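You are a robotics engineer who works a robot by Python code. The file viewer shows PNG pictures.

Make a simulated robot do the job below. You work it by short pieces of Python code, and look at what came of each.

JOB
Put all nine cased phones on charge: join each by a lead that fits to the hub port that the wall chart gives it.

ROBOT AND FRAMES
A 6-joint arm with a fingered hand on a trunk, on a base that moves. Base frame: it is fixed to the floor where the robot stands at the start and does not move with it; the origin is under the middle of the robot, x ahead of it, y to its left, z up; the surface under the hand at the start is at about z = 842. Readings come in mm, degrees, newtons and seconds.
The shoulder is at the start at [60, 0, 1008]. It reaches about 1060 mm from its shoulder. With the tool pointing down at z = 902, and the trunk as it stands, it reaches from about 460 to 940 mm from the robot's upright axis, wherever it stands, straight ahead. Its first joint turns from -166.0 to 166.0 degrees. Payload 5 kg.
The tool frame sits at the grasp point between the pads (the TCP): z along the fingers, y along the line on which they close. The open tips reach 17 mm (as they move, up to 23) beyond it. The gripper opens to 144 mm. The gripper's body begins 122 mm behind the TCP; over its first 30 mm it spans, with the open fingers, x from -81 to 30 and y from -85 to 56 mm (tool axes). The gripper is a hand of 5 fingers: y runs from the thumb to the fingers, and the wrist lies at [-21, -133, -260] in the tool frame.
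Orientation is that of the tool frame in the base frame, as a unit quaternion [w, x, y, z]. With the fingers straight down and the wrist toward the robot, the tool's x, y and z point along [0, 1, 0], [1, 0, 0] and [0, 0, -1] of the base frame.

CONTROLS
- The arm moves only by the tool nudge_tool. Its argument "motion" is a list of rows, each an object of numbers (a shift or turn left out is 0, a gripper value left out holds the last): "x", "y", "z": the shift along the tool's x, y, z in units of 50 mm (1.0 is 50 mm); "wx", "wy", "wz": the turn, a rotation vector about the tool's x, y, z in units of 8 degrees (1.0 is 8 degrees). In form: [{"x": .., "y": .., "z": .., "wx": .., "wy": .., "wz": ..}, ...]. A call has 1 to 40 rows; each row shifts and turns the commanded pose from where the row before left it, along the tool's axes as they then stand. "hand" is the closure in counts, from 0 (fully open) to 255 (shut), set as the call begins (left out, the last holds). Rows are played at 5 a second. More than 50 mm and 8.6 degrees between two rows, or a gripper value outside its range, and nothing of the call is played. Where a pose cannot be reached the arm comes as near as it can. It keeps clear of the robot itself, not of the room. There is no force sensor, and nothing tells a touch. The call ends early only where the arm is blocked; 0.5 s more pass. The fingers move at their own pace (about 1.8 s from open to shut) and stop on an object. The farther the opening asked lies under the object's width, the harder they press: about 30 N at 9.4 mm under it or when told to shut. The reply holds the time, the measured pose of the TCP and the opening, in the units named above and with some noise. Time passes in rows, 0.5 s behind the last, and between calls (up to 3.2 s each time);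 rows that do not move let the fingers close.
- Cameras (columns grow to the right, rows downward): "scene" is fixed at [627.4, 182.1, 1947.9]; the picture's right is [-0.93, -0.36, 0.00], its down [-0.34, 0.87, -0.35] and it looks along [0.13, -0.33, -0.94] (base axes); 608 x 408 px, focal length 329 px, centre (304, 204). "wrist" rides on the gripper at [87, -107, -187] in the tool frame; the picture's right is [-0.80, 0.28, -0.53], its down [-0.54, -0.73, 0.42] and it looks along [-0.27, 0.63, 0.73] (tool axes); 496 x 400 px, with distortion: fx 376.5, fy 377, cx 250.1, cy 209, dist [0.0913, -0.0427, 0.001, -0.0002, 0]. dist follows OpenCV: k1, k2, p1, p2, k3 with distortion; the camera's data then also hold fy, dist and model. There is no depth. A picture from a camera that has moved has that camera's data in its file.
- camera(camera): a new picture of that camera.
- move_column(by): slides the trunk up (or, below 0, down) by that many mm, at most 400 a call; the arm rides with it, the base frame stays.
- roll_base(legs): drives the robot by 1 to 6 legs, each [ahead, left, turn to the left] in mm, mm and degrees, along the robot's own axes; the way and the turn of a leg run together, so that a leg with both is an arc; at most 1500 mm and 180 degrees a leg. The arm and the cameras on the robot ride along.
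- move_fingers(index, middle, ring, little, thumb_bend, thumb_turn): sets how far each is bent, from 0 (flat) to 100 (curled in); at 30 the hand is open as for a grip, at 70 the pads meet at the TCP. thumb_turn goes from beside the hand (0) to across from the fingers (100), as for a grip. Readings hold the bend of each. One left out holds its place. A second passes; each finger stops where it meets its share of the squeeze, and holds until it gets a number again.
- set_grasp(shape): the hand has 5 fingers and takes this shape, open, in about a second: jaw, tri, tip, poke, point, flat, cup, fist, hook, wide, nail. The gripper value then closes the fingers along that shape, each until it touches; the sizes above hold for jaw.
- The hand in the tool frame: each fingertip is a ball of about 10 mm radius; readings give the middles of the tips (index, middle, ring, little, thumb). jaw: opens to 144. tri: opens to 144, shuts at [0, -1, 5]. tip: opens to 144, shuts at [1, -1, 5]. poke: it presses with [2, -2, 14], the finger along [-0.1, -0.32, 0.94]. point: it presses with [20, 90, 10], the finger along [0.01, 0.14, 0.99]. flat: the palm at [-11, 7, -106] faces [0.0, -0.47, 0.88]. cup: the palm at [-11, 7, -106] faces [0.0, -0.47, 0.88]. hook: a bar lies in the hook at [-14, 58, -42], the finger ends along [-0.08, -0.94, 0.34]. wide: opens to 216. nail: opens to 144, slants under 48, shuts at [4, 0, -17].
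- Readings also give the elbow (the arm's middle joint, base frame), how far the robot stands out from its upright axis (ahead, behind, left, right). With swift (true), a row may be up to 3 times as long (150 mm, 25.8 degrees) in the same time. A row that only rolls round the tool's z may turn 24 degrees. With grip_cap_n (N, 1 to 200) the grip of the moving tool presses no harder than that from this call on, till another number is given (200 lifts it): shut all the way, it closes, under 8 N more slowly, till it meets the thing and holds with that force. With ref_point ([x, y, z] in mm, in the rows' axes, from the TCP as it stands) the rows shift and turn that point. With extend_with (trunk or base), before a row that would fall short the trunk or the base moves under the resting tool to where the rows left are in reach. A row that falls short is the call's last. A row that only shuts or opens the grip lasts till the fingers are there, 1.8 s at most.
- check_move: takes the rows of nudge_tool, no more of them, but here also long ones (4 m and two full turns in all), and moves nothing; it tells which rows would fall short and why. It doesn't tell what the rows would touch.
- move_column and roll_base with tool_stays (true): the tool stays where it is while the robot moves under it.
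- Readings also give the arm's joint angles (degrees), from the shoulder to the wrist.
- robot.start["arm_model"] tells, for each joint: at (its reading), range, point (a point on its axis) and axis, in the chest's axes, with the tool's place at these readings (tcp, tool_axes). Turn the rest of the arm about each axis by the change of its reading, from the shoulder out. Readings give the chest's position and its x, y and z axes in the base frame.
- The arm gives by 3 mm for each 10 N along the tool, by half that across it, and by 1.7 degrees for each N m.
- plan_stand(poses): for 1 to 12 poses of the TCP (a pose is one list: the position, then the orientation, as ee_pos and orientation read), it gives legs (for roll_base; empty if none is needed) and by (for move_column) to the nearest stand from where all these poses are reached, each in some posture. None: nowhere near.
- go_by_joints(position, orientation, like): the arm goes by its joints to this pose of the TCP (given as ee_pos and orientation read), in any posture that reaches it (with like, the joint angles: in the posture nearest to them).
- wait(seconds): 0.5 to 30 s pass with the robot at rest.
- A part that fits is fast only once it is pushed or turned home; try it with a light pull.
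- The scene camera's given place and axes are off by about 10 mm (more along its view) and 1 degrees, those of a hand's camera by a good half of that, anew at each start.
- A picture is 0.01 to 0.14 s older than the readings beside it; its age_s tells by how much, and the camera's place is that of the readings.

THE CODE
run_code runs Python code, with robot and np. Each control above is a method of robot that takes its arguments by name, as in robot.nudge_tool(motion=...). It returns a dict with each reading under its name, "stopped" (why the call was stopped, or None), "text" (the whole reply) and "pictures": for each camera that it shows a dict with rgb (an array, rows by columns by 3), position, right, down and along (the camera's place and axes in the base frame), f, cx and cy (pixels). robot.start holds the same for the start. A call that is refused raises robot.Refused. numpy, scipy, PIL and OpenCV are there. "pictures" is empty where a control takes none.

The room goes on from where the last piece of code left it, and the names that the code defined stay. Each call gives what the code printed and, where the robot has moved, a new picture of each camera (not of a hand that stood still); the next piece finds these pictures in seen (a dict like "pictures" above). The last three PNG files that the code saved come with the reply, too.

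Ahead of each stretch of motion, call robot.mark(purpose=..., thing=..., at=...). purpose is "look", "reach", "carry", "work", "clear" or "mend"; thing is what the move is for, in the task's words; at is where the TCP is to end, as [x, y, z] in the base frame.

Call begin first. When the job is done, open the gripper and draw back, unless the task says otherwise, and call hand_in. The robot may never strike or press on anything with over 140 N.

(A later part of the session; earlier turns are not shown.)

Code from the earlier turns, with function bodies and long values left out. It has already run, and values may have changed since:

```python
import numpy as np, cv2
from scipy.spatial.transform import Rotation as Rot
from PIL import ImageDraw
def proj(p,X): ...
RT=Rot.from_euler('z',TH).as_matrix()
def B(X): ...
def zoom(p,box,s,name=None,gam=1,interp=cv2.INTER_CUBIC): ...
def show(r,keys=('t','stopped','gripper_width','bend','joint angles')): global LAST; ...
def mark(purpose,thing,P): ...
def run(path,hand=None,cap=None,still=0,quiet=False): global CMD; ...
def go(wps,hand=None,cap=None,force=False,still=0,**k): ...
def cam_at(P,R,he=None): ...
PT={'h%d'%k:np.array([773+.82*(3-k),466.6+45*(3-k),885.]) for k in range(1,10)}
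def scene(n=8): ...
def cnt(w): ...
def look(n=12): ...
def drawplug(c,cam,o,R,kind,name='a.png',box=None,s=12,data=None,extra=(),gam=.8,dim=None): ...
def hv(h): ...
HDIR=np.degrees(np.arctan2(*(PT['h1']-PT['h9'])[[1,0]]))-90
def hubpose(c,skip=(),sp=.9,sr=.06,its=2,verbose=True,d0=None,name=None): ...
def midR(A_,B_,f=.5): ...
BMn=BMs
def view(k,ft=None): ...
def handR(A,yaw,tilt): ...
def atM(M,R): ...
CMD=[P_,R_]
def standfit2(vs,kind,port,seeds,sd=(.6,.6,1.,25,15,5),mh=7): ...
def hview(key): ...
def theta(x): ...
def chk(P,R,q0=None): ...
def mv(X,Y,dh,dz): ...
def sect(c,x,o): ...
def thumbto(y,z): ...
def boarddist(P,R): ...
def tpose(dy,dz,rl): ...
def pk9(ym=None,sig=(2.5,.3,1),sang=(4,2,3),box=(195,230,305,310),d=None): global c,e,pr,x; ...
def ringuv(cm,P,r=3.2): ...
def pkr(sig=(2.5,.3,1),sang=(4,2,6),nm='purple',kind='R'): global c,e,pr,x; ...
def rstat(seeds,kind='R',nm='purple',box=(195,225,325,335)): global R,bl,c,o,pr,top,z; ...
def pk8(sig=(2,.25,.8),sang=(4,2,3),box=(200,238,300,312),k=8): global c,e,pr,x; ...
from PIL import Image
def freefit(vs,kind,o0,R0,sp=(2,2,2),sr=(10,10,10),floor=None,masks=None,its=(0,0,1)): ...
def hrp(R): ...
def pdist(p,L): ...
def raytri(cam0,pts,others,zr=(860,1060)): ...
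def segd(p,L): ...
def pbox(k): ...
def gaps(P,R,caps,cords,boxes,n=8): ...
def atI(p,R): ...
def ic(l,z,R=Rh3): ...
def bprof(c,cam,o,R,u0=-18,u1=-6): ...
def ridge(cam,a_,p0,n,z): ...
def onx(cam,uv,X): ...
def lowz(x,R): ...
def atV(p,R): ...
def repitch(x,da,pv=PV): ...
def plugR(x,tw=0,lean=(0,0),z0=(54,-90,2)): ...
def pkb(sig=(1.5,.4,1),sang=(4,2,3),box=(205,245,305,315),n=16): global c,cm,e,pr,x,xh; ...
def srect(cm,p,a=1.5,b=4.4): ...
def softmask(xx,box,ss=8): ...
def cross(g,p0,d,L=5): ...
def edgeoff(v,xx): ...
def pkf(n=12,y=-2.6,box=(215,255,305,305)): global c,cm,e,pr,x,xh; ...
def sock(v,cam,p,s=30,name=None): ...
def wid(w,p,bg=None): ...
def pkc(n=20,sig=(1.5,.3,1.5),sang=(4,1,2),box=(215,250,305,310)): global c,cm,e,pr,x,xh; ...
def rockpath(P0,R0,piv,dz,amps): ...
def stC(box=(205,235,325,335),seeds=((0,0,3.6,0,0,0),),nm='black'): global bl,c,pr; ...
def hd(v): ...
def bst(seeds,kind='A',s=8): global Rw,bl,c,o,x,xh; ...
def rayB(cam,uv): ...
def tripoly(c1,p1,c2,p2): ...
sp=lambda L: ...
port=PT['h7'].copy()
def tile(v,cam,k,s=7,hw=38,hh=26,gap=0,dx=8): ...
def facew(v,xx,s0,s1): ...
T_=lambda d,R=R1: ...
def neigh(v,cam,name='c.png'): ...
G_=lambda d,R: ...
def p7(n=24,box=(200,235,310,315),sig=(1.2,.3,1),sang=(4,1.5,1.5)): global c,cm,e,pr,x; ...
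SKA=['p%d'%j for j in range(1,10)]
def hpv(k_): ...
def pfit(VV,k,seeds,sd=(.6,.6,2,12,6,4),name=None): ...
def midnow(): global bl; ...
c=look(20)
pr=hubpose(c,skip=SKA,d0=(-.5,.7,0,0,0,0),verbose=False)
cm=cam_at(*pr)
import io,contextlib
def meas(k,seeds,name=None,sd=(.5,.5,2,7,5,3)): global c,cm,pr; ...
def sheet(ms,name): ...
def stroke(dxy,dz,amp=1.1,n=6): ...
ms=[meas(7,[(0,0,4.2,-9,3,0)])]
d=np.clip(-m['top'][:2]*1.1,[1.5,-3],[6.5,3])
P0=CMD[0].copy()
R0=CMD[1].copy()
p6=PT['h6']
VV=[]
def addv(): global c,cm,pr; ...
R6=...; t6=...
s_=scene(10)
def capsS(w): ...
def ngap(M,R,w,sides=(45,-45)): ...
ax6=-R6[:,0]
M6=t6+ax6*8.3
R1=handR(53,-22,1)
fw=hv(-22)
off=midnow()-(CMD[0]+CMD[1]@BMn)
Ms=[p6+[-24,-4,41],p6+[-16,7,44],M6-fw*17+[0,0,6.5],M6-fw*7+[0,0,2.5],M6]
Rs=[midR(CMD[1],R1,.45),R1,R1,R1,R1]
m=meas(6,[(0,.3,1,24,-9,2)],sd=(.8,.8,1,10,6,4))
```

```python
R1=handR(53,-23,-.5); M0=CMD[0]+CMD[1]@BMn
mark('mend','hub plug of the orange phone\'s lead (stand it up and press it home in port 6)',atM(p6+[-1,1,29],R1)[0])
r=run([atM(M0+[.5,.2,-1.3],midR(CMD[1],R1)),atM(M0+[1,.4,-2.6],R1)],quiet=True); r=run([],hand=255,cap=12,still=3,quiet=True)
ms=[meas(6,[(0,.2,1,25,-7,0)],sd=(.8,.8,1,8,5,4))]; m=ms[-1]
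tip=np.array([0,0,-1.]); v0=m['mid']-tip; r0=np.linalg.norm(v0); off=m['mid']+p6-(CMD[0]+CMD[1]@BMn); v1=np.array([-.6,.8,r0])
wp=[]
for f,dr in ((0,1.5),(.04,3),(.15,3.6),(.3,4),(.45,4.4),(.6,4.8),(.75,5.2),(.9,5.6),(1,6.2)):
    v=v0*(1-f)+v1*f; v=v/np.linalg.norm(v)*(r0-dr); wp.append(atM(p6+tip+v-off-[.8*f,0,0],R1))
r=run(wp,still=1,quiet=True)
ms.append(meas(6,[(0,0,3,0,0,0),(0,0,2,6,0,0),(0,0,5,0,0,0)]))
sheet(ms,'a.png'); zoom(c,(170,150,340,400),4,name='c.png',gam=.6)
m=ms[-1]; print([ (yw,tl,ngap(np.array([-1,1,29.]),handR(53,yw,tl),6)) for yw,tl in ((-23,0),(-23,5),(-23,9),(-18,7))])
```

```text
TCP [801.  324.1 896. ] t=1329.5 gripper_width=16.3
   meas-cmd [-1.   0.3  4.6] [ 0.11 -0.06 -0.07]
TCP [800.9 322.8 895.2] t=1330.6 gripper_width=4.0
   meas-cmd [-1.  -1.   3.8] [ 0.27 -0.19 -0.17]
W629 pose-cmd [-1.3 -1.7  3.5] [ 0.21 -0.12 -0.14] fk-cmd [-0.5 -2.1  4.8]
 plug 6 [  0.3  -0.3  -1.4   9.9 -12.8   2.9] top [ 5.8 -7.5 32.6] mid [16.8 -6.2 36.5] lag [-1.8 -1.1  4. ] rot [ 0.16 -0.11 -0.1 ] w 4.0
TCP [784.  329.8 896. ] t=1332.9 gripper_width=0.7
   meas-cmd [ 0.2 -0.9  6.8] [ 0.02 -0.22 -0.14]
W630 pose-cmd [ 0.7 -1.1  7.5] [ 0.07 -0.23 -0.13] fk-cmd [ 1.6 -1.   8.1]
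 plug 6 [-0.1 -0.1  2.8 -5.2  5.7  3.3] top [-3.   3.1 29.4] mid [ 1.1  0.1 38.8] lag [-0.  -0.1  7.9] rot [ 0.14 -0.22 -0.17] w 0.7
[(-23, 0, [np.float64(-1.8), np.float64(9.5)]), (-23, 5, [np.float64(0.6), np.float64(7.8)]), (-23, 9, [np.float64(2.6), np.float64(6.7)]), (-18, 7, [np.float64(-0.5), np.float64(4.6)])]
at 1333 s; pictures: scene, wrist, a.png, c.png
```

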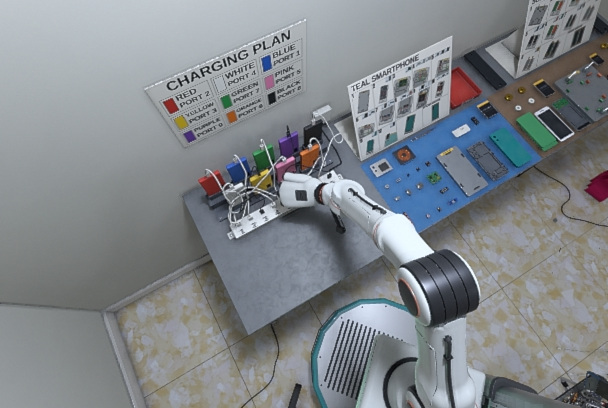

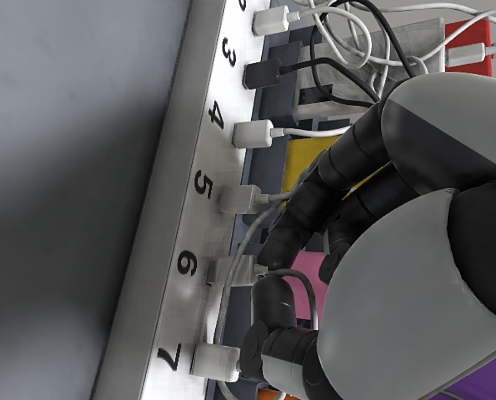

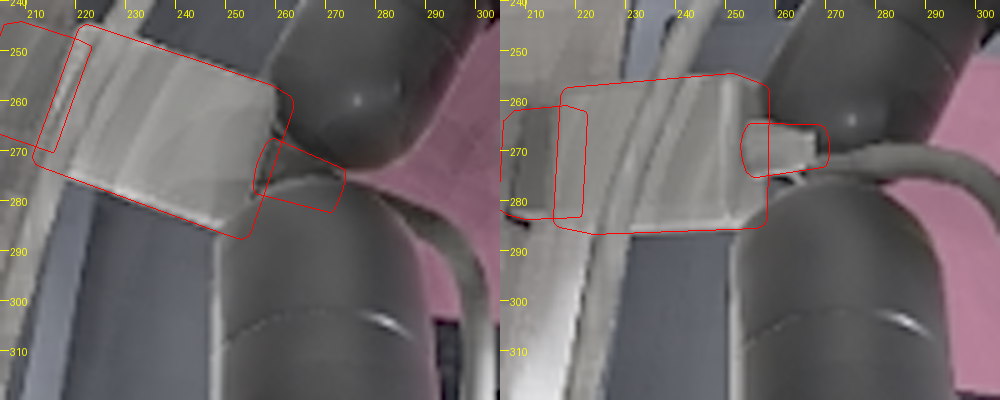

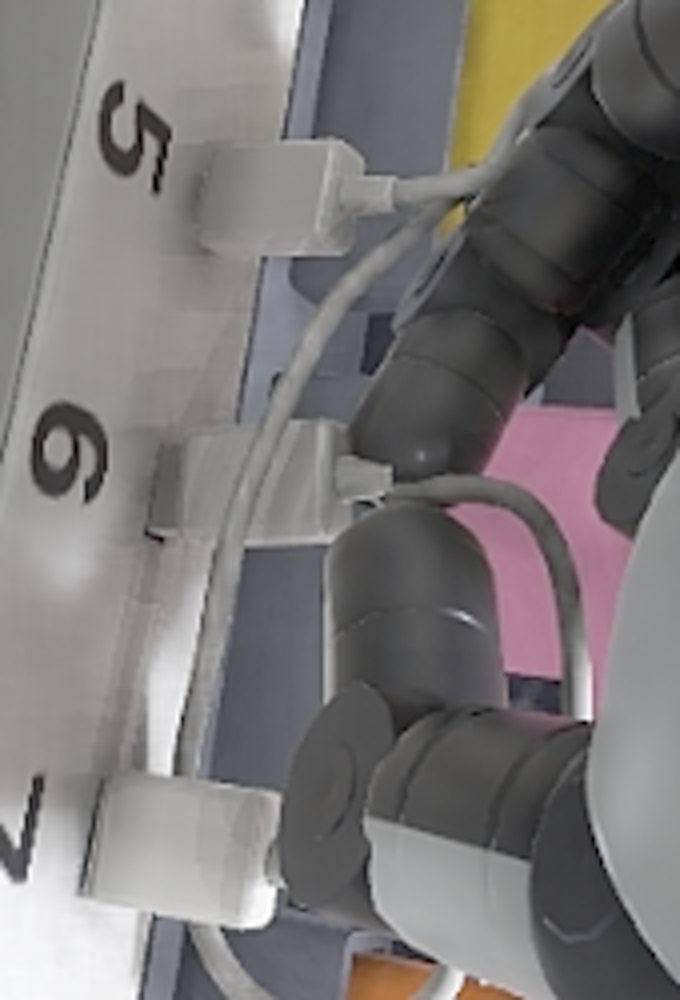

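```python
def straddle(k,m,R1,h=5.2,front=1.3,seeds=None,sd=(.5,.5,1.5,7,5,3)):
    "open fingertips round the boot, measured and corrected once"
    p=PT['h%d'%k]
    for it in range(2):
        ax=m['top']-np.array([0,0,-m['z'][2]]); ax/=np.linalg.norm(ax); M=m['top']+ax*h+[-front,.8,0]; d=M-m['mid']
        if it==0: d[2]+=0
        if it==1 and np.abs(d).max()<1: break
        M0=CMD[0]+CMD[1]@BMn; go([atM(M0+np.clip(d,-8,8),R1)],v=4,w=4,still=1,force=True)
        m=meas(k,[tuple(m['z'])],sd=sd)
    return m
def presshome(k,m,ms,rounds=3):
    d=np.clip(-m['top'][:2]*1.0,-5,5); P0=CMD[0].copy(); z0=m['mid'][2]; dep0=m['z'][2]
    run([(P0+np.r_[d*f,-dz],CMD[1]) for f,dz in((.35,.6),(.7,1.6),(1,3),(1,4.8))],still=1,quiet=True)
    m=meas(k,[(0,0,dep0+.5,0,0,0)],sd=(.4,.4,1.5,4,4,3)); ms.append(m); h=m['mid'][2]-(32.5-max(dep0,m['z'][2])) 
    for it in range(rounds):
        dep=32.5-(m['mid'][2]-h); print('  depth by fingers %.1f'%dep)
        if (dep>8.7 and m['lag'][2]>10) or m['lag'][2]>12.5 or LAST['gripper_width']>14 or LAST['gripper_width']<2.5 or m['mid'][2]<26.5: break
        dz=float(np.clip(9.2-dep+11-m['lag'][2],1.5,5)); stroke(np.clip(-m['top'][:2]*.7,-1.5,1.5),dz)
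        m_=meas(k,[(0,0,dep+dz*.5,0,0,0),(0,0,9,0,0,0)],sd=(.3,.3,1.5,2.5,3,3)); ms.append(m_); m=m_
    return m
r=run([(CMD[0]+[0,0,2.5],CMD[1]),(CMD[0]+[0,0,4.8],CMD[1])],cap=7,quiet=True); r=run([],hand=cnt(15),still=3,quiet=True)
m=meas(6,[(0,0,2.8,-7,5,2)],sd=(.5,.5,1.2,7,5,3)); ms=[m]
R1=handR(53,-21,7)
m=straddle(6,m,R1); ms.append(m)
ok=np.abs(m['mid']-m['top']-[-1.8,1,5.2]).max()<2.6 and m['z'][2]>1.5; print('ok',ok)
if ok:
    r=run([],hand=255,cap=13,still=3,quiet=True); m=meas(6,[tuple(m['z'])]); ms.append(m)
    if 4<LAST['gripper_width']<12.5 and m['z'][2]>1.5: m=presshome(6,m,ms)
sheet(ms,'a.png'); zoom(c,(170,150,340,400),4,name='c.png',gam=.6)
```

```text
TCP [782.9 329.3 896.7] t=1333.7 gripper_width=0.0
   meas-cmd [-1.  -1.4  2.7] [ 0.07 -0.07  0.02]
TCP [782.5 330.9 896.9] t=1335.3 gripper_width=16.7
   meas-cmd [-1.3  0.2  2.9] [ 0.14 -0.02  0.2 ]
W631 pose-cmd [-1.2  0.3  3.2] [ 0.11 -0.03  0.15] fk-cmd [-0.6 -0.   4. ]
 plug 6 [-0.1  0.1  2.1 -8.4  6.1  2.8] top [-4.8  3.5 29.9] mid [ 0.2  3.1 37.8] lag [-1.8  0.8  3.3] rot [ 0.16 -0.03  0.11] w 16.7
  sim: rows 4 err 0.0 jump 4 margin 39 q5 35..45 clear 24 ('curl2', 'front') q [ 54.  37.   0. 108. -66. -45.   8.]
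TCP [777.1 334.1 894.4] t=1336.7 stopped=None gripper_width=15.3 bend=[73.0, 93.0, 95.0, 96.0, 51.0, 100.0] joint angles=[53.6, 36.5, 0.0, 108.2, -65.4, -44.9, 8.1]
   meas-cmd [-0.3 -0.2  2.9] [ 0.16 -0.12 -0.1 ]
W632 pose-cmd [-0.8 -0.7  2.6] [ 0.11 -0.11 -0.15] fk-cmd [-0.3 -1.6  3.5]
 plug 6 [ 0.  -0.1  2.5 -7.   6.4  3.1] top [-4.   3.5 29.6] mid [-6.4  3.7 35.1] lag [-1.2 -0.2  2.9] rot [ 0.12 -0.11 -0.16] w 15.3
  sim: rows 2 err 0.0 jump 1 margin 39 q5 45..45 clear 32 ('curl2', 'front') q [ 53.  37.   0. 108. -66. -45.   8.]
TCP [777.1 334.5 894.1] t=1337.5 stopped=None gripper_width=15.4 bend=[73.0, 93.0, 95.0, 96.0, 51.0, 100.0] joint angles=[53.5, 36.5, 0.0, 108.2, -65.3, -44.8, 8.1]
   meas-cmd [-0.8 -1.   3. ] [ 0.16 -0.12 -0.1 ]
W633 pose-cmd [-1.2 -1.5  2.7] [ 0.11 -0.1  -0.14] fk-cmd [-0.6 -2.   3.9]
 plug 6 [-0.   0.   2.4 -7.   6.8  2.5] top [-4.   3.8 29.6] mid [-6.7  4.  34.5] lag [-1.7 -0.9  3. ] rot [ 0.11 -0.1  -0.15] w 15.4
ok True
TCP [776.8 334.5 894.5] t=1338.6 gripper_width=8.1
   meas-cmd [-1.2 -1.   3.4] [ 0.16 -0.12 -0.1 ]
W634 pose-cmd [-1.4 -1.2  3.1] [ 0.14 -0.1  -0.13] fk-cmd [-0.6 -1.5  4. ]
 plug 6 [  0.1  -0.1   1.6 -12.    6.4   1.6] top [-6.6  3.5 30. ] mid [-6.1  4.5 34.5] lag [-1.7 -0.5  3.5] rot [ 0.17 -0.1  -0.16] w 8.1
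TCP [780.6 333.  893.4] t=1340.0 gripper_width=8.8
   meas-cmd [-2.3  1.   7.1] [ 0.03 -0.25 -0.03]
W635 pose-cmd [-2.   0.9  6.6] [ 0.11 -0.23 -0.09] fk-cmd [-0.7 -1.1  7.1]
 plug 6 [-0.1  0.2  2.7 -2.7  2.6 -0.3] top [-1.6  1.7 29.7] mid [-1.5  3.1 33.9] lag [-2.3  0.7  6.9] rot [ 0.18 -0.23 -0.13] w 8.8
  depth by fingers 2.7
TCP [782.7 333.  889.2] t=1341.8 gripper_width=9.4
   meas-cmd [-1.4  2.1  7.9] [ 0.14 -0.24  0.01]
W636 pose-cmd [-1.   1.8  7.9] [ 0.21 -0.29 -0.04] fk-cmd [0.2 0.2 9.4]
 plug 6 [ 0.   0.   4.3 -1.2  3.7 -0.4] top [-0.7  2.1 28.1] mid [-0.3  3.  31.8] lag [-1.6  1.5  9. ] rot [ 0.26 -0.29 -0.07] w 9.4
  depth by fingers 4.8
TCP [782.6 331.6 887. ] t=1343.3 gripper_width=11.0
   meas-cmd [-1.9  2.2 10.7] [ 0.41 -0.57  0.06]
W637 pose-cmd [-2.9  1.9 11.1] [ 0.33 -0.47  0.01] fk-cmd [-0.3  0.5 11.8]
 plug 6 [-0.  -0.1  6.5 -0.9  2.8  1.6] top [-0.5  1.5 26. ] mid [-0.8  2.  30.1] lag [-2.9  1.8 12.3] rot [ 0.4  -0.47 -0.02] w 11.0
  depth by fingers 6.5
TCP [784.7 328.8 886.5] t=1344.8 gripper_width=11.0
   meas-cmd [-0.2  0.5 11.7] [ 0.45 -0.33 -0.15]
W638 pose-cmd [-1.1  0.1 12.6] [ 0.43 -0.37 -0.17] fk-cmd [ 0.3  0.  12.6]
 plug 6 [ 0.  -0.2  7.6 -0.1 -0.4  1.5] top [-0.1 -0.4 24.9] mid [-0.2  0.6 28.4] lag [-2.2  1.2 12.4] rot [ 0.47 -0.37 -0.18] w 11.0
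at 1345 s; pictures: scene, wrist, a.png, c.png
```

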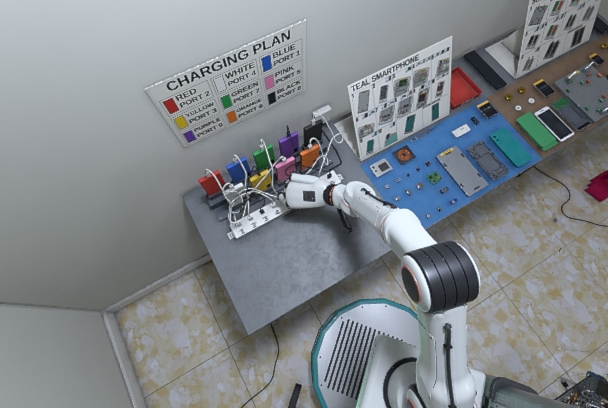

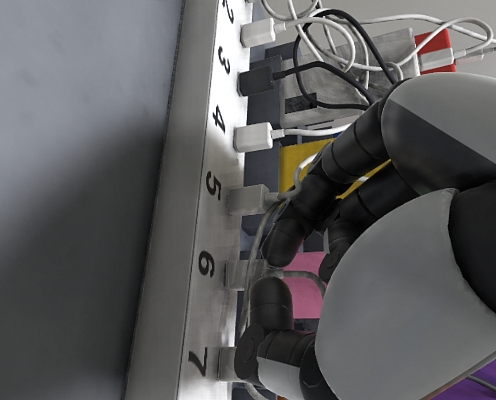

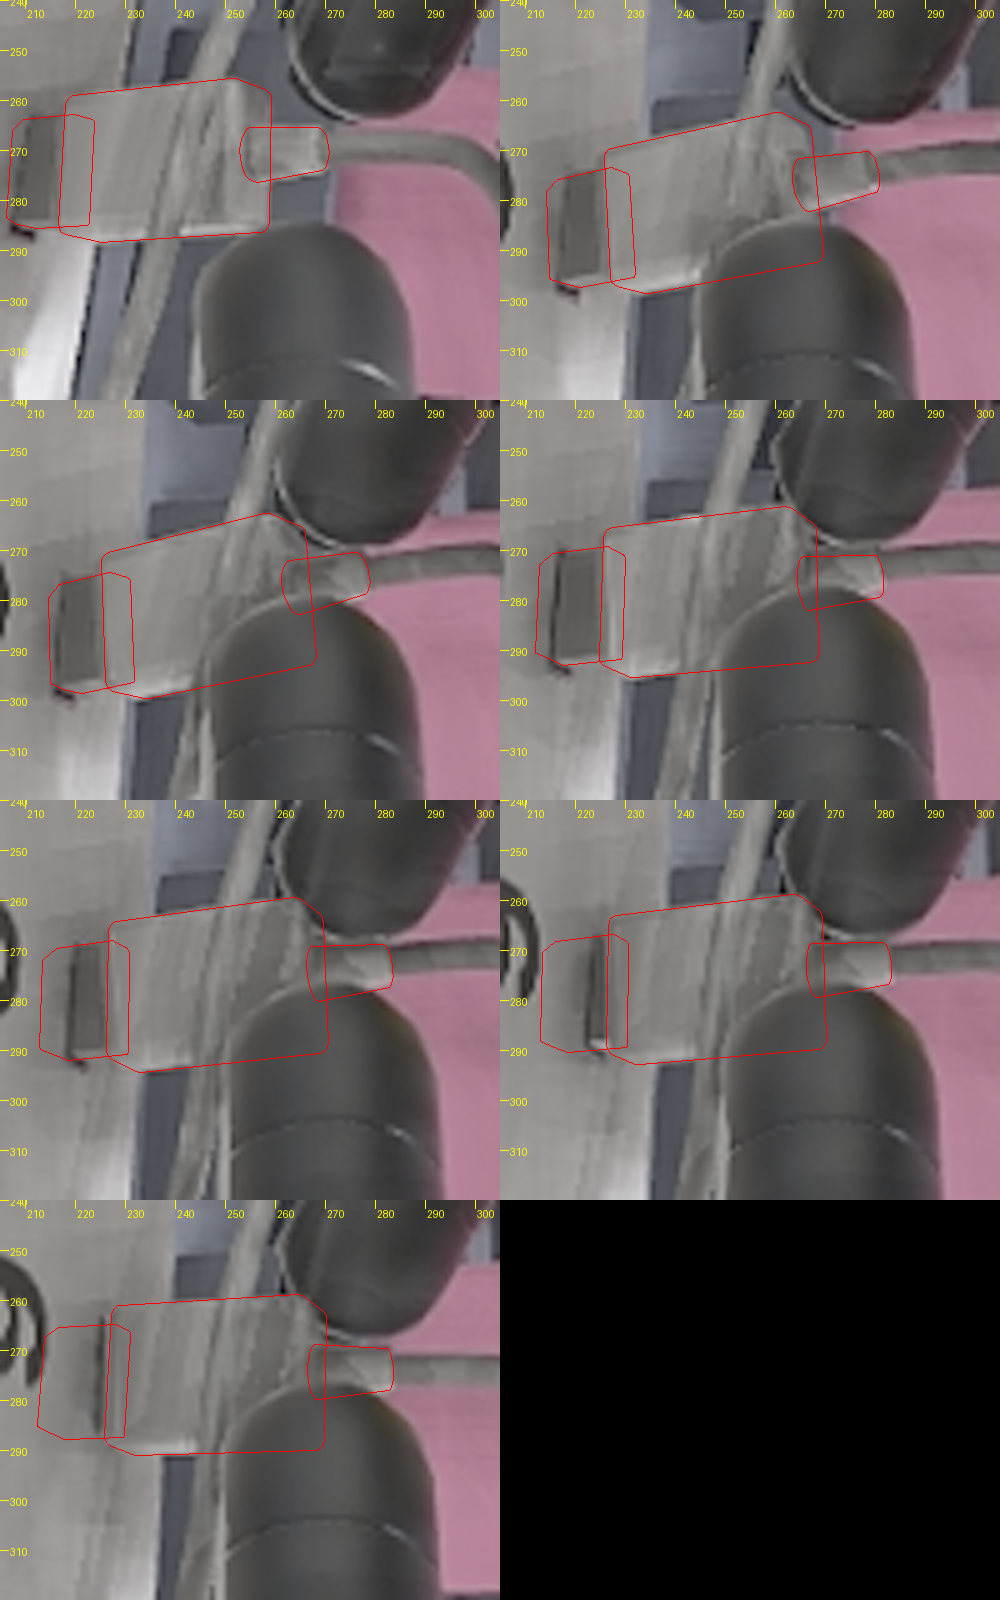

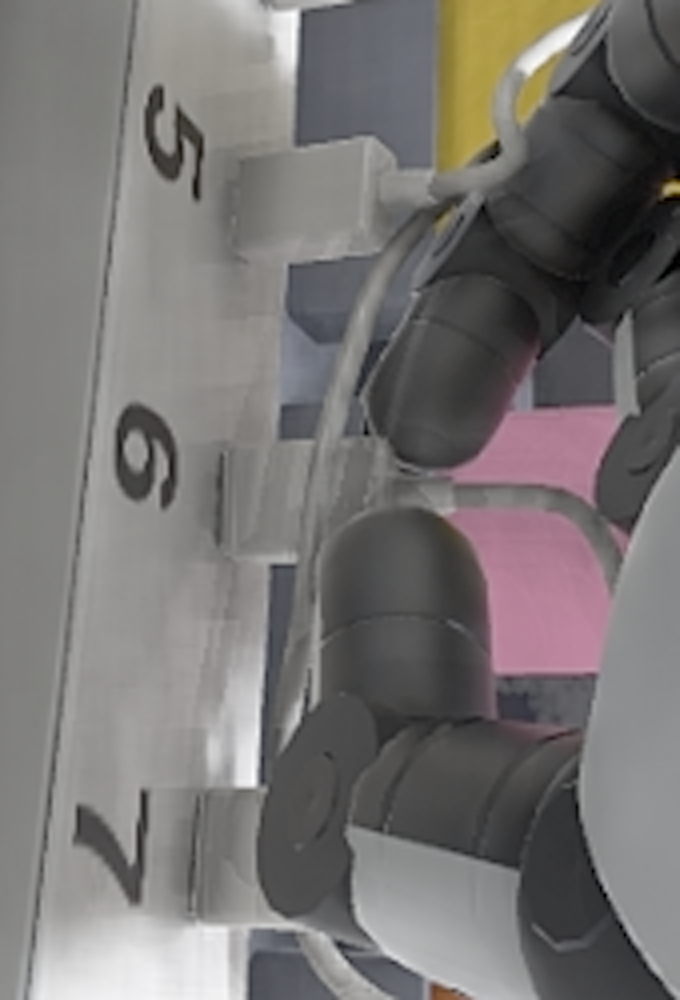

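```python
import inspect
print((lambda:0).__code__.co_filename)
m=meas(6,[(0,0,9,0,0,0)],sd=(.3,.3,1,2,3,3))
print({k:(np.round(v,2) if k!='im' and isinstance(v,(np.ndarray,list,tuple,float)) else type(v)) for k,v in m.items()})
sheet([m],'a.png')
from PIL import Image
p=robot.camera(camera='wrist')['pictures']['wrist']
Image.fromarray(p['rgb']).resize((1488,1200),Image.LANCZOS).save('b.png')
```

```text
code972
W639 pose-cmd [-1.1  0.1 12.6] [ 0.43 -0.37 -0.17] fk-cmd [ 0.3  0.  12.6]
 plug 6 [ 0.  -0.2  7.8  0.8 -0.1  1.6] top [ 0.5 -0.3 24.7] mid [-0.2  0.6 28.4] lag [-2.2  1.2 12.4] rot [ 0.47 -0.37 -0.18] w 11.0
{'z': array([ 0. , -0.2,  7.8,  0.8, -0.1,  1.6]), 'top': array([ 0.45, -0.26, 24.7 ]), 'mid': array([-0.23,  0.59, 28.37]), 'lag': array([-2.21,  1.23, 12.4 ]), 'im': <class 'PIL.Image.Image'>}
at 1345 s; pictures: a.png, b.png
```

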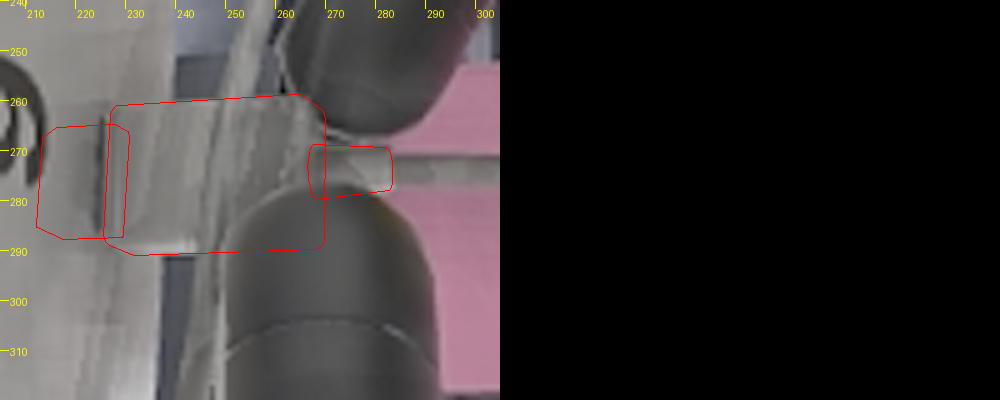

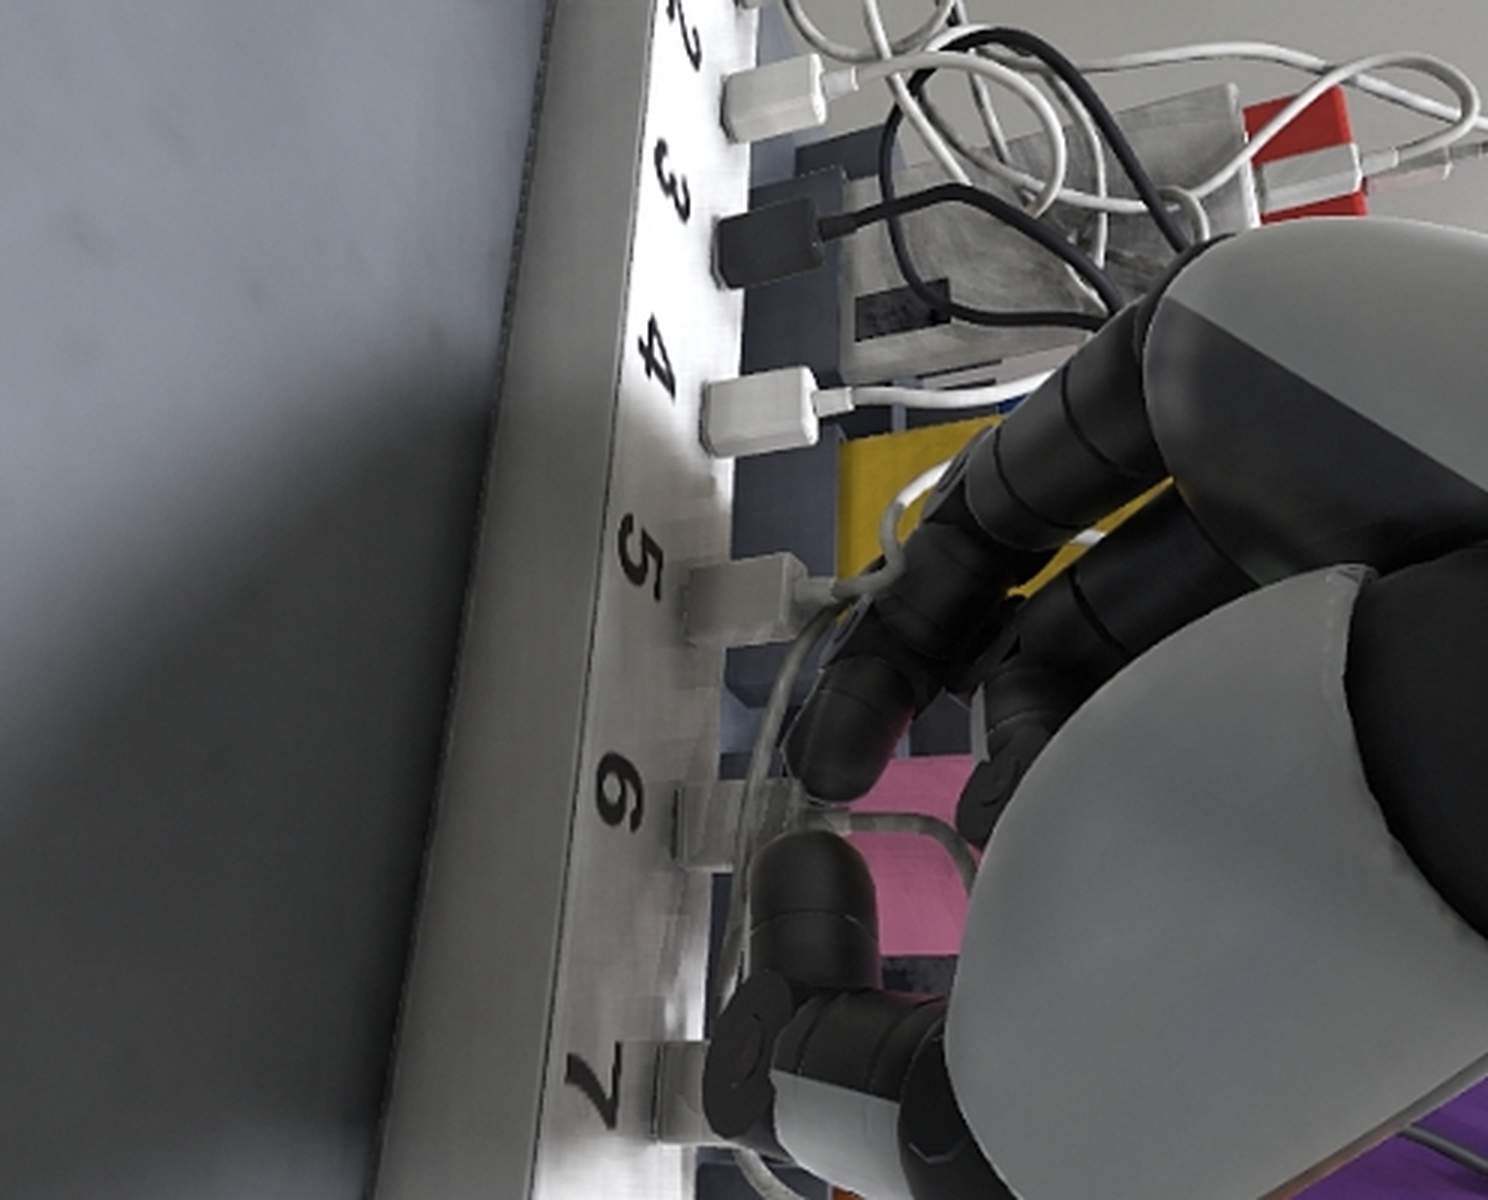

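```python
def feet(c,pr,ks,name=None,s=8,hw=(11,19),gam=.7):
    cm=cam_at(*pr); ims=[]
    for k in ks:
        p=PT['h%d'%k]
        q=proj(cm,B(p+[-3,0,2])) if 'proj' in globals() else None
        u,v=np.round(np.ravel(q)[:2]).astype(int)
        if not(0<=u<496 and 0<=v<400): continue
        a=np.asarray(c['rgb'],float); a=np.pad(a,((40,40),(40,40),(0,0)),mode='edge')[v+40-hw[1]:v+40+hw[1],u+40-hw[0]:u+40+hw[0]]
        a=(a/max(1,np.percentile(a,99.5))).clip(0,1)**gam*255
        im=Image.fromarray(a.astype('uint8')).resize((2*hw[0]*s,2*hw[1]*s),Image.BICUBIC); ImageDraw.Draw(im).text((3,3),str(k),fill=(255,0,0)); ims.append(im)
    W=sum(i.width for i in ims); o=Image.new('RGB',(max(W,10),2*hw[1]*s)); x=0
    for i in ims: o.paste(i,(x,0)); x+=i.width
    if name: o.save(name)
    return o
from PIL import ImageDraw
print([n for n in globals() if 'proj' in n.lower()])
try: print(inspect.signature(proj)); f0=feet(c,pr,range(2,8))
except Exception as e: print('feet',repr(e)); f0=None
mark('work',"orange phone's lead: press its plug home in port 6",CMD[0]+[0,0,-2])
ms=[m]
stroke([-.6,.2],1.8,amp=1.3)
m=meas(6,[(0,0,9,0,0,0),(0,0,8,0,0,0)],sd=(.3,.3,1,2,3,3)); ms.append(m)
if m['z'][2]<8.5 and m['lag'][2]<13.6 and 6<LAST['gripper_width']<14:
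    stroke([0,0],1.2,amp=1.5)
    m=meas(6,[(0,0,9,0,0,0),(0,0,8,0,0,0)],sd=(.3,.3,1,2,3,3)); ms.append(m)
sheet(ms,'a.png')
if f0 is not None:
    f1=feet(c,pr,range(2,8)); o=Image.new('RGB',(max(f0.width,f1.width),f0.height*2)); o.paste(f0,(0,0)); o.paste(f1,(0,f0.height)); o.save('b.png')
```

```text
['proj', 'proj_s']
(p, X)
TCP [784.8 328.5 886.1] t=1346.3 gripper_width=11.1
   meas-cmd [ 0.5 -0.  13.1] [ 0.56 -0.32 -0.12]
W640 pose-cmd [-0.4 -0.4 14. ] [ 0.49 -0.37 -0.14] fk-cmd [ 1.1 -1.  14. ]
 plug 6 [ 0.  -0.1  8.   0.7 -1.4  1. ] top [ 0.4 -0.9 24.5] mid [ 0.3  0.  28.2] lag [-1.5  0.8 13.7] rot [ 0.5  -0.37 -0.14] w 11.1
at 1346 s; pictures: scene, wrist, a.png, b.png
```

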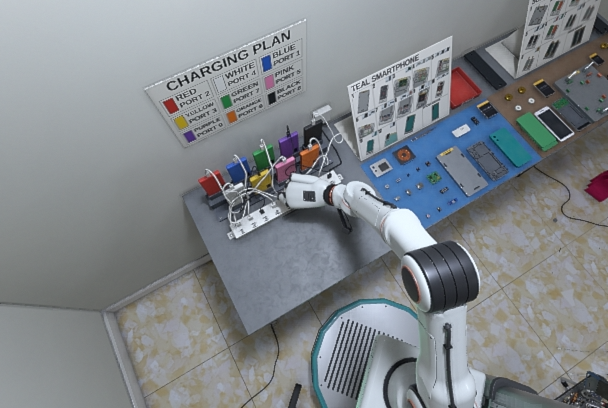

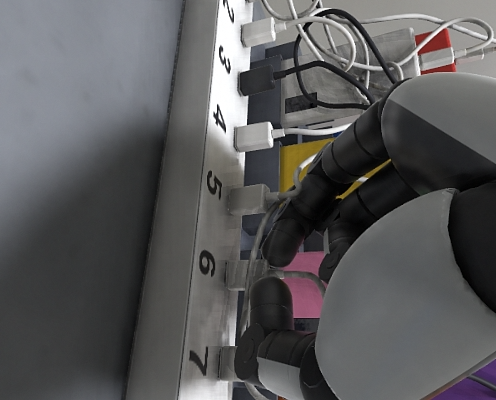

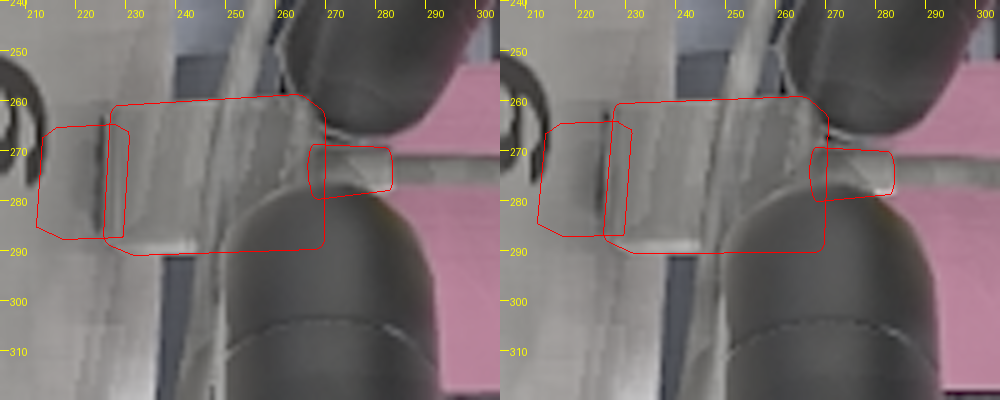

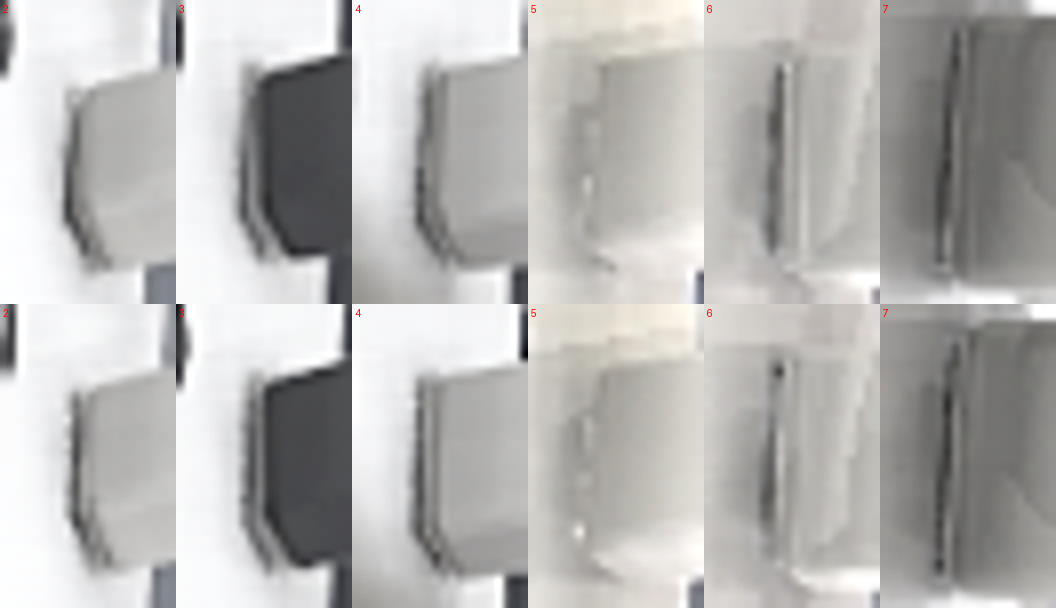

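```python
p6=PT['h6']
P0=CMD[0].copy(); R0=CMD[1].copy()
mark('clear',"orange phone's lead: let go of its plug in port 6",P0+[-1,.5,14])
run([(P0+[-.3,.2,3],R0),(P0+[-.7,.4,6],R0),(P0+[-1,.5,9.5],R0)],cap=6,quiet=True)
run([(P0+[-1.2,.6,12],R0),(P0+[-1.3,.6,14.5],R0)],hand=cnt(14),still=3)
m=meas(6,[(0,0,8,0,0,0)],sd=(.3,.3,1,3,3,3))
w=LAST['gripper_width']
print('HDIR',HDIR,'BMn',BMn.round(1)); print('R',pr[1].round(2))
for i,(a,b,r0,r1) in enumerate(capsS(w)):
    print(i,(pr[0]+pr[1]@np.array(a)-p6).round(0),(pr[0]+pr[1]@np.array(b)-p6).round(0),r0,r1)
print('cam',(pr[0]+pr[1]@np.array([87,-107,-187])-p6).round(0))
for k in range(1,10): print(k,(PT['h%d'%k]-p6).round(1),end='; ')
print()
for k in (5,7,4,3,2):
    try:
        with contextlib.redirect_stdout(io.StringIO()): z,o,R=standfit2([(c,pr)],'A',PT['h%d'%k],[(0,0,8,0,0,0),(0,0,7,-6,4,0)],sd=(.4,.4,2,8,6,4),mh=3)
        print(k,np.round(z,1))
    except Exception as e: print(k,repr(e))
feet(c,pr,range(2,8),'a.png')
zoom(c,(190,130,370,400),5,'b.png',gam=.7)
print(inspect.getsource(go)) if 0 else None
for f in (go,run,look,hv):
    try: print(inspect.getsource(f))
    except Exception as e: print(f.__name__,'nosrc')
```

```text
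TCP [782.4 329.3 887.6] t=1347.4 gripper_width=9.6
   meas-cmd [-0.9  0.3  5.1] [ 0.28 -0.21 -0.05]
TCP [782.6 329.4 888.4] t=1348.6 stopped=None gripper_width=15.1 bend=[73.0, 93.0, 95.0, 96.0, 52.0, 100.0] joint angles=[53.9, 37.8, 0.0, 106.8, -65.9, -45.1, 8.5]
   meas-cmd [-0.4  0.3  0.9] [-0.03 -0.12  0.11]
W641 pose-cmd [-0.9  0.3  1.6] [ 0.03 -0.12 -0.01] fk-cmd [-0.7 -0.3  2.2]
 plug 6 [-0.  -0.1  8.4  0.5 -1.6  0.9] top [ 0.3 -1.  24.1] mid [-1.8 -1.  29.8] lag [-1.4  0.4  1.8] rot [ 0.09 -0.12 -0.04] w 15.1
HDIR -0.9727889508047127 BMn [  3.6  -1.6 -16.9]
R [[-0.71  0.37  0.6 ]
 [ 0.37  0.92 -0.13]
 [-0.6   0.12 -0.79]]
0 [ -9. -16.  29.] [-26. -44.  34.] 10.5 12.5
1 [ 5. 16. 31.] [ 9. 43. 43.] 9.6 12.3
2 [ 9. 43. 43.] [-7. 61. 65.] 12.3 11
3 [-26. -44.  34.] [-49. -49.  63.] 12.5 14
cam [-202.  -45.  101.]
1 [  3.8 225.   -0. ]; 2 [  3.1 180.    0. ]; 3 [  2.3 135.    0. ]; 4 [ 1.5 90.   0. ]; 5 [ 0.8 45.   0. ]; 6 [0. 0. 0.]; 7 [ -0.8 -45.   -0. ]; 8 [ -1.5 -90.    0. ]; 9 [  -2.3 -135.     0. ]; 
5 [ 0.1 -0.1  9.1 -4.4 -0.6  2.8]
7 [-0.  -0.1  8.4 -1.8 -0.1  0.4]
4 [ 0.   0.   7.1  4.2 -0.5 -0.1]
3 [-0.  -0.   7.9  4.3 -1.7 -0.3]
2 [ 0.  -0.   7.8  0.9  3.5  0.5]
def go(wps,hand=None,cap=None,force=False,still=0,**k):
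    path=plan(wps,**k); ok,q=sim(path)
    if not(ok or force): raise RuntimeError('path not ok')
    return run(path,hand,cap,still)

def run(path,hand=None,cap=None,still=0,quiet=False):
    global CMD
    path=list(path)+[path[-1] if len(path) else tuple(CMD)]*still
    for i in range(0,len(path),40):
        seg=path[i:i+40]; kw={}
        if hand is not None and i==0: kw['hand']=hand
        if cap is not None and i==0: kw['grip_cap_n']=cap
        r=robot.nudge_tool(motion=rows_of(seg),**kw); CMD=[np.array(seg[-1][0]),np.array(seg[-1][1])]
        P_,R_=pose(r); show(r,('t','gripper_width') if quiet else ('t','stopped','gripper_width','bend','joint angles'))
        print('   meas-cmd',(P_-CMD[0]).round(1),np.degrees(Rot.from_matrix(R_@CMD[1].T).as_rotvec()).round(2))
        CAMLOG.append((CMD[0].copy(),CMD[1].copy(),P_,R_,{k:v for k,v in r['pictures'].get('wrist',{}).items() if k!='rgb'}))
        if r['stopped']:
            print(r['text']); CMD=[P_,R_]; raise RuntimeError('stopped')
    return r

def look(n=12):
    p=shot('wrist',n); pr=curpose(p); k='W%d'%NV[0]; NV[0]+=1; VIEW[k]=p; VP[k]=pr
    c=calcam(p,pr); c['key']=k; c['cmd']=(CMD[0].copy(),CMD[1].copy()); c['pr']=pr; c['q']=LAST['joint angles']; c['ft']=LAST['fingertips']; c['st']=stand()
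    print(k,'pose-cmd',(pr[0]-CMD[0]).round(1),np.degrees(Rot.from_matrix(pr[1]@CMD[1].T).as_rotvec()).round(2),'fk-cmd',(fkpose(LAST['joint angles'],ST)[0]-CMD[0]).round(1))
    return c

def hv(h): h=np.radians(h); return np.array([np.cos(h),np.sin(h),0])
at 1349 s; pictures: scene, wrist, a.png, b.png
```

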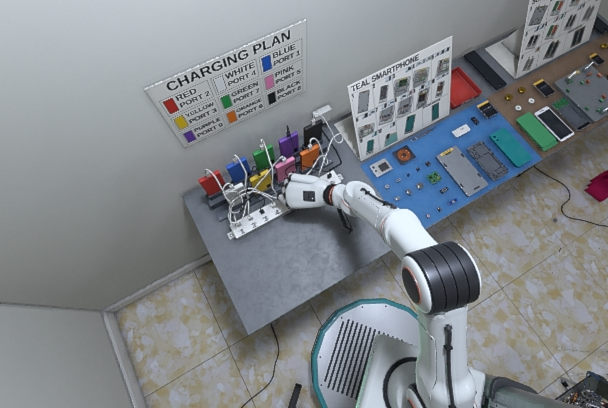

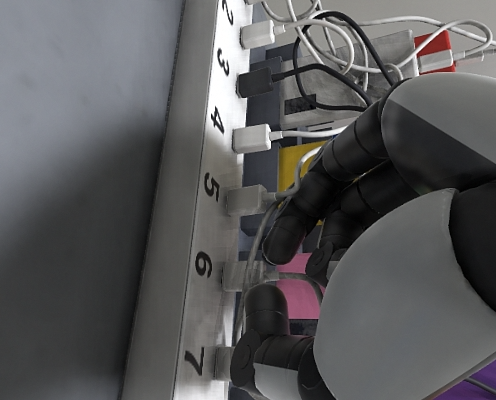

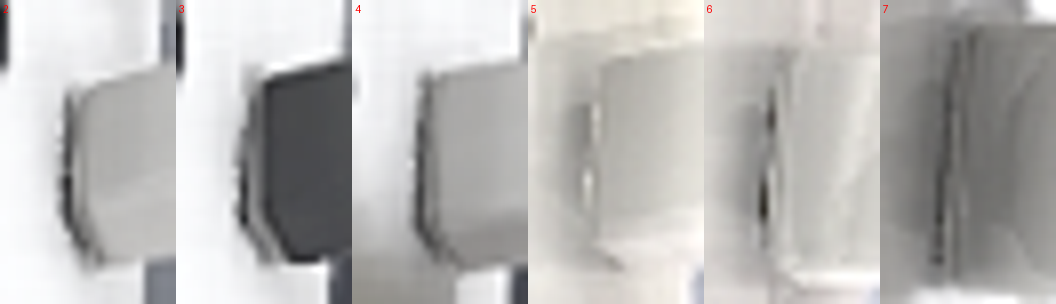

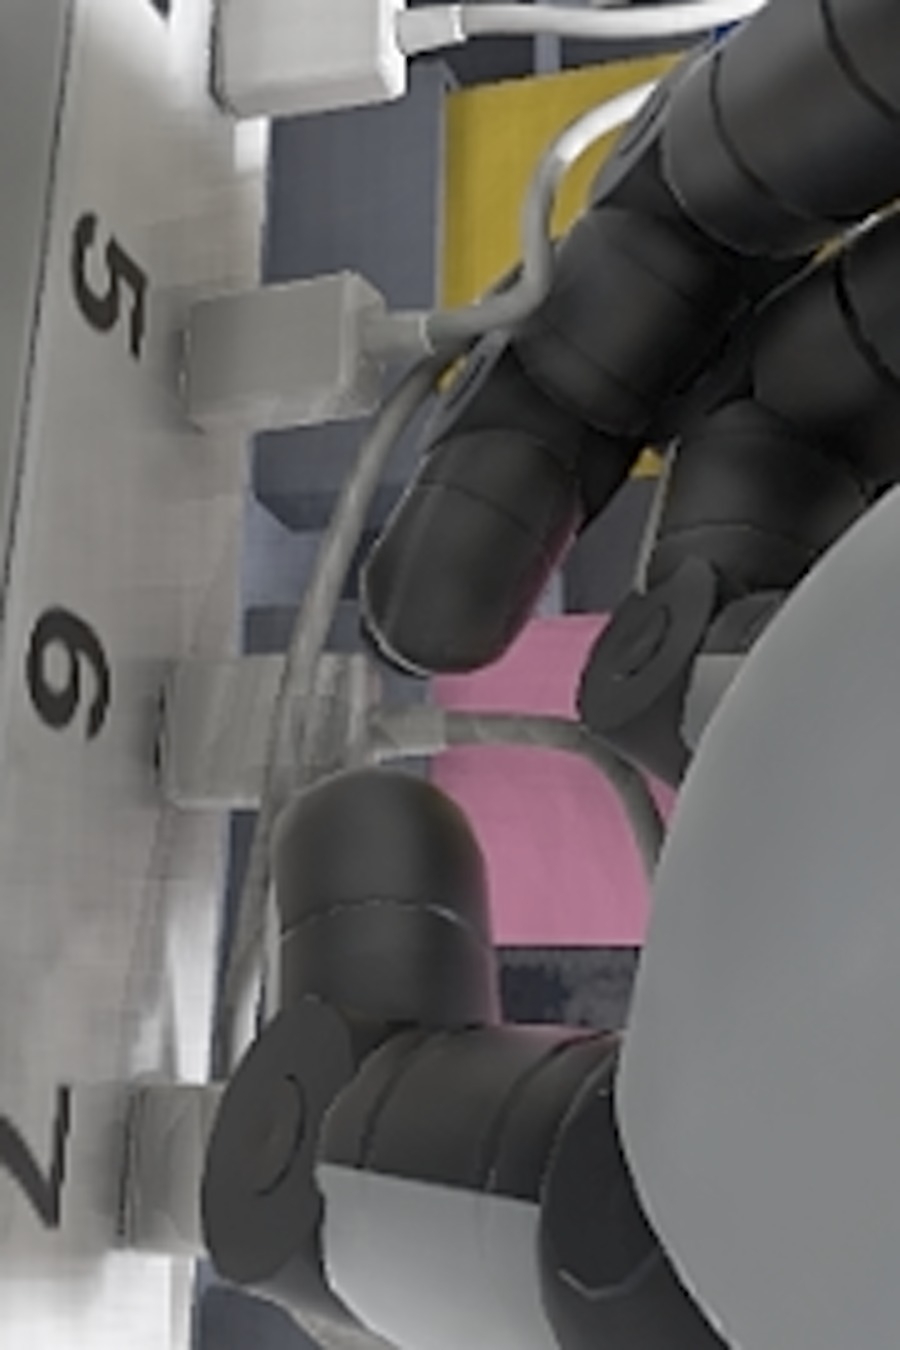

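```python
p8=PT['h8']; R1=handR(53,-21,7)
M0=CMD[0]+CMD[1]@BMn
Mg=p8+[-38,12,47]
print('gap',ngap(np.array([-1.3,.8,29.]),R1,15))
mark('clear',"orange phone's lead: draw back from port 6",atM(M0+[-36,0,34],R1)[0])
go([atM(M0+[-5,-1,9],R1),atM(M0+[-16,-1,22],R1),atM(M0+[-36,0,32],R1)],v=7,w=4)
mark('reach',"black phone's lead: its plug in port 8",atM(Mg,R1)[0])
go([atM(np.r_[M0[0]-44,M0[1]-35,M0[2]+28],R1),atM(Mg,R1)],v=12,w=4,still=1)
c=look(16); pr=hubpose(c,skip=SKA,d0=(-.5,.7,0,0,0,0),verbose=False)
VV=[(c,pr)]
for k,seeds in ((8,[(0,0,7,12,0,0),(0,0,6,15,3,0),(0,0,8,4,0,0)]),(7,[(0,0,8,0,0,0)]),(6,[(0,0,8,0,0,0)]),(5,[(0,0,8,0,0,0),(0,0,8,-5,0,0)])):
    try:
        with contextlib.redirect_stdout(io.StringIO()): z,o,R=standfit2([(c,pr)],'A',PT['h%d'%k],seeds,sd=(.5,.5,2,10,6,4),mh=3)
        print(k,np.round(z,1))
        if k==8: z8=z
    except Exception as e: print(k,repr(e))
print('mid',(midnow()-p8).round(1))
feet(c,pr,range(4,10),'a.png')
zoom(c,(120,60,400,400),4,'b.png',gam=.7)
s=scene(); zoom(s,(200,110,360,250),7,'c.png')
```

```text
gap [np.float64(0.6), np.float64(5.4)]
  sim: rows 10 err 0.0 jump 1 margin 33 q5 45..46 clear 28 ('curl2', 'front') q [ 55.  31.   0. 114. -67. -46.   9.]
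TCP [745.1 329.4 921.8] t=1351.0 stopped=None gripper_width=14.9 bend=[73.0, 93.0, 95.0, 96.0, 52.0, 100.0] joint angles=[55.0, 30.0, 0.0, 114.3, -67.0, -45.8, 9.2]
   meas-cmd [-1.9  0.3  2.3] [ 0.14 -0.24  0.01]
  sim: rows 9 err 0.0 jump 1 margin 33 q5 46..51 clear 60 ('knuckle', 'hub') q [ 63.  35.   0. 109. -74. -51.  13.]
TCP [741.  254.1 906.1] t=1353.2 stopped=None gripper_width=14.9 bend=[73.0, 93.0, 95.0, 96.0, 52.0, 100.0] joint angles=[63.5, 34.4, 0.0, 109.3, -73.8, -51.7, 13.0]
   meas-cmd [-3.2  0.7 -0.4] [0.1  0.01 0.04]
W642 pose-cmd [-2.8  0.2  0.2] [0.14 0.01 0.03] fk-cmd [-1.4 -0.7  1.7]
8 [-0.  -0.1  6.9 -3.9 -3.9  1.2]
7 [-0.   0.1  7.9  0.5 -1.3  2.2]
6 [-0.   0.   8.7 -3.  -3.9 -0.8]
5 [ 0.   0.   8.2 -8.2  0.6  0.1]
mid [-40.1  13.   48.3]
at 1353 s; pictures: scene, wrist, a.png, b.png, c.png
```

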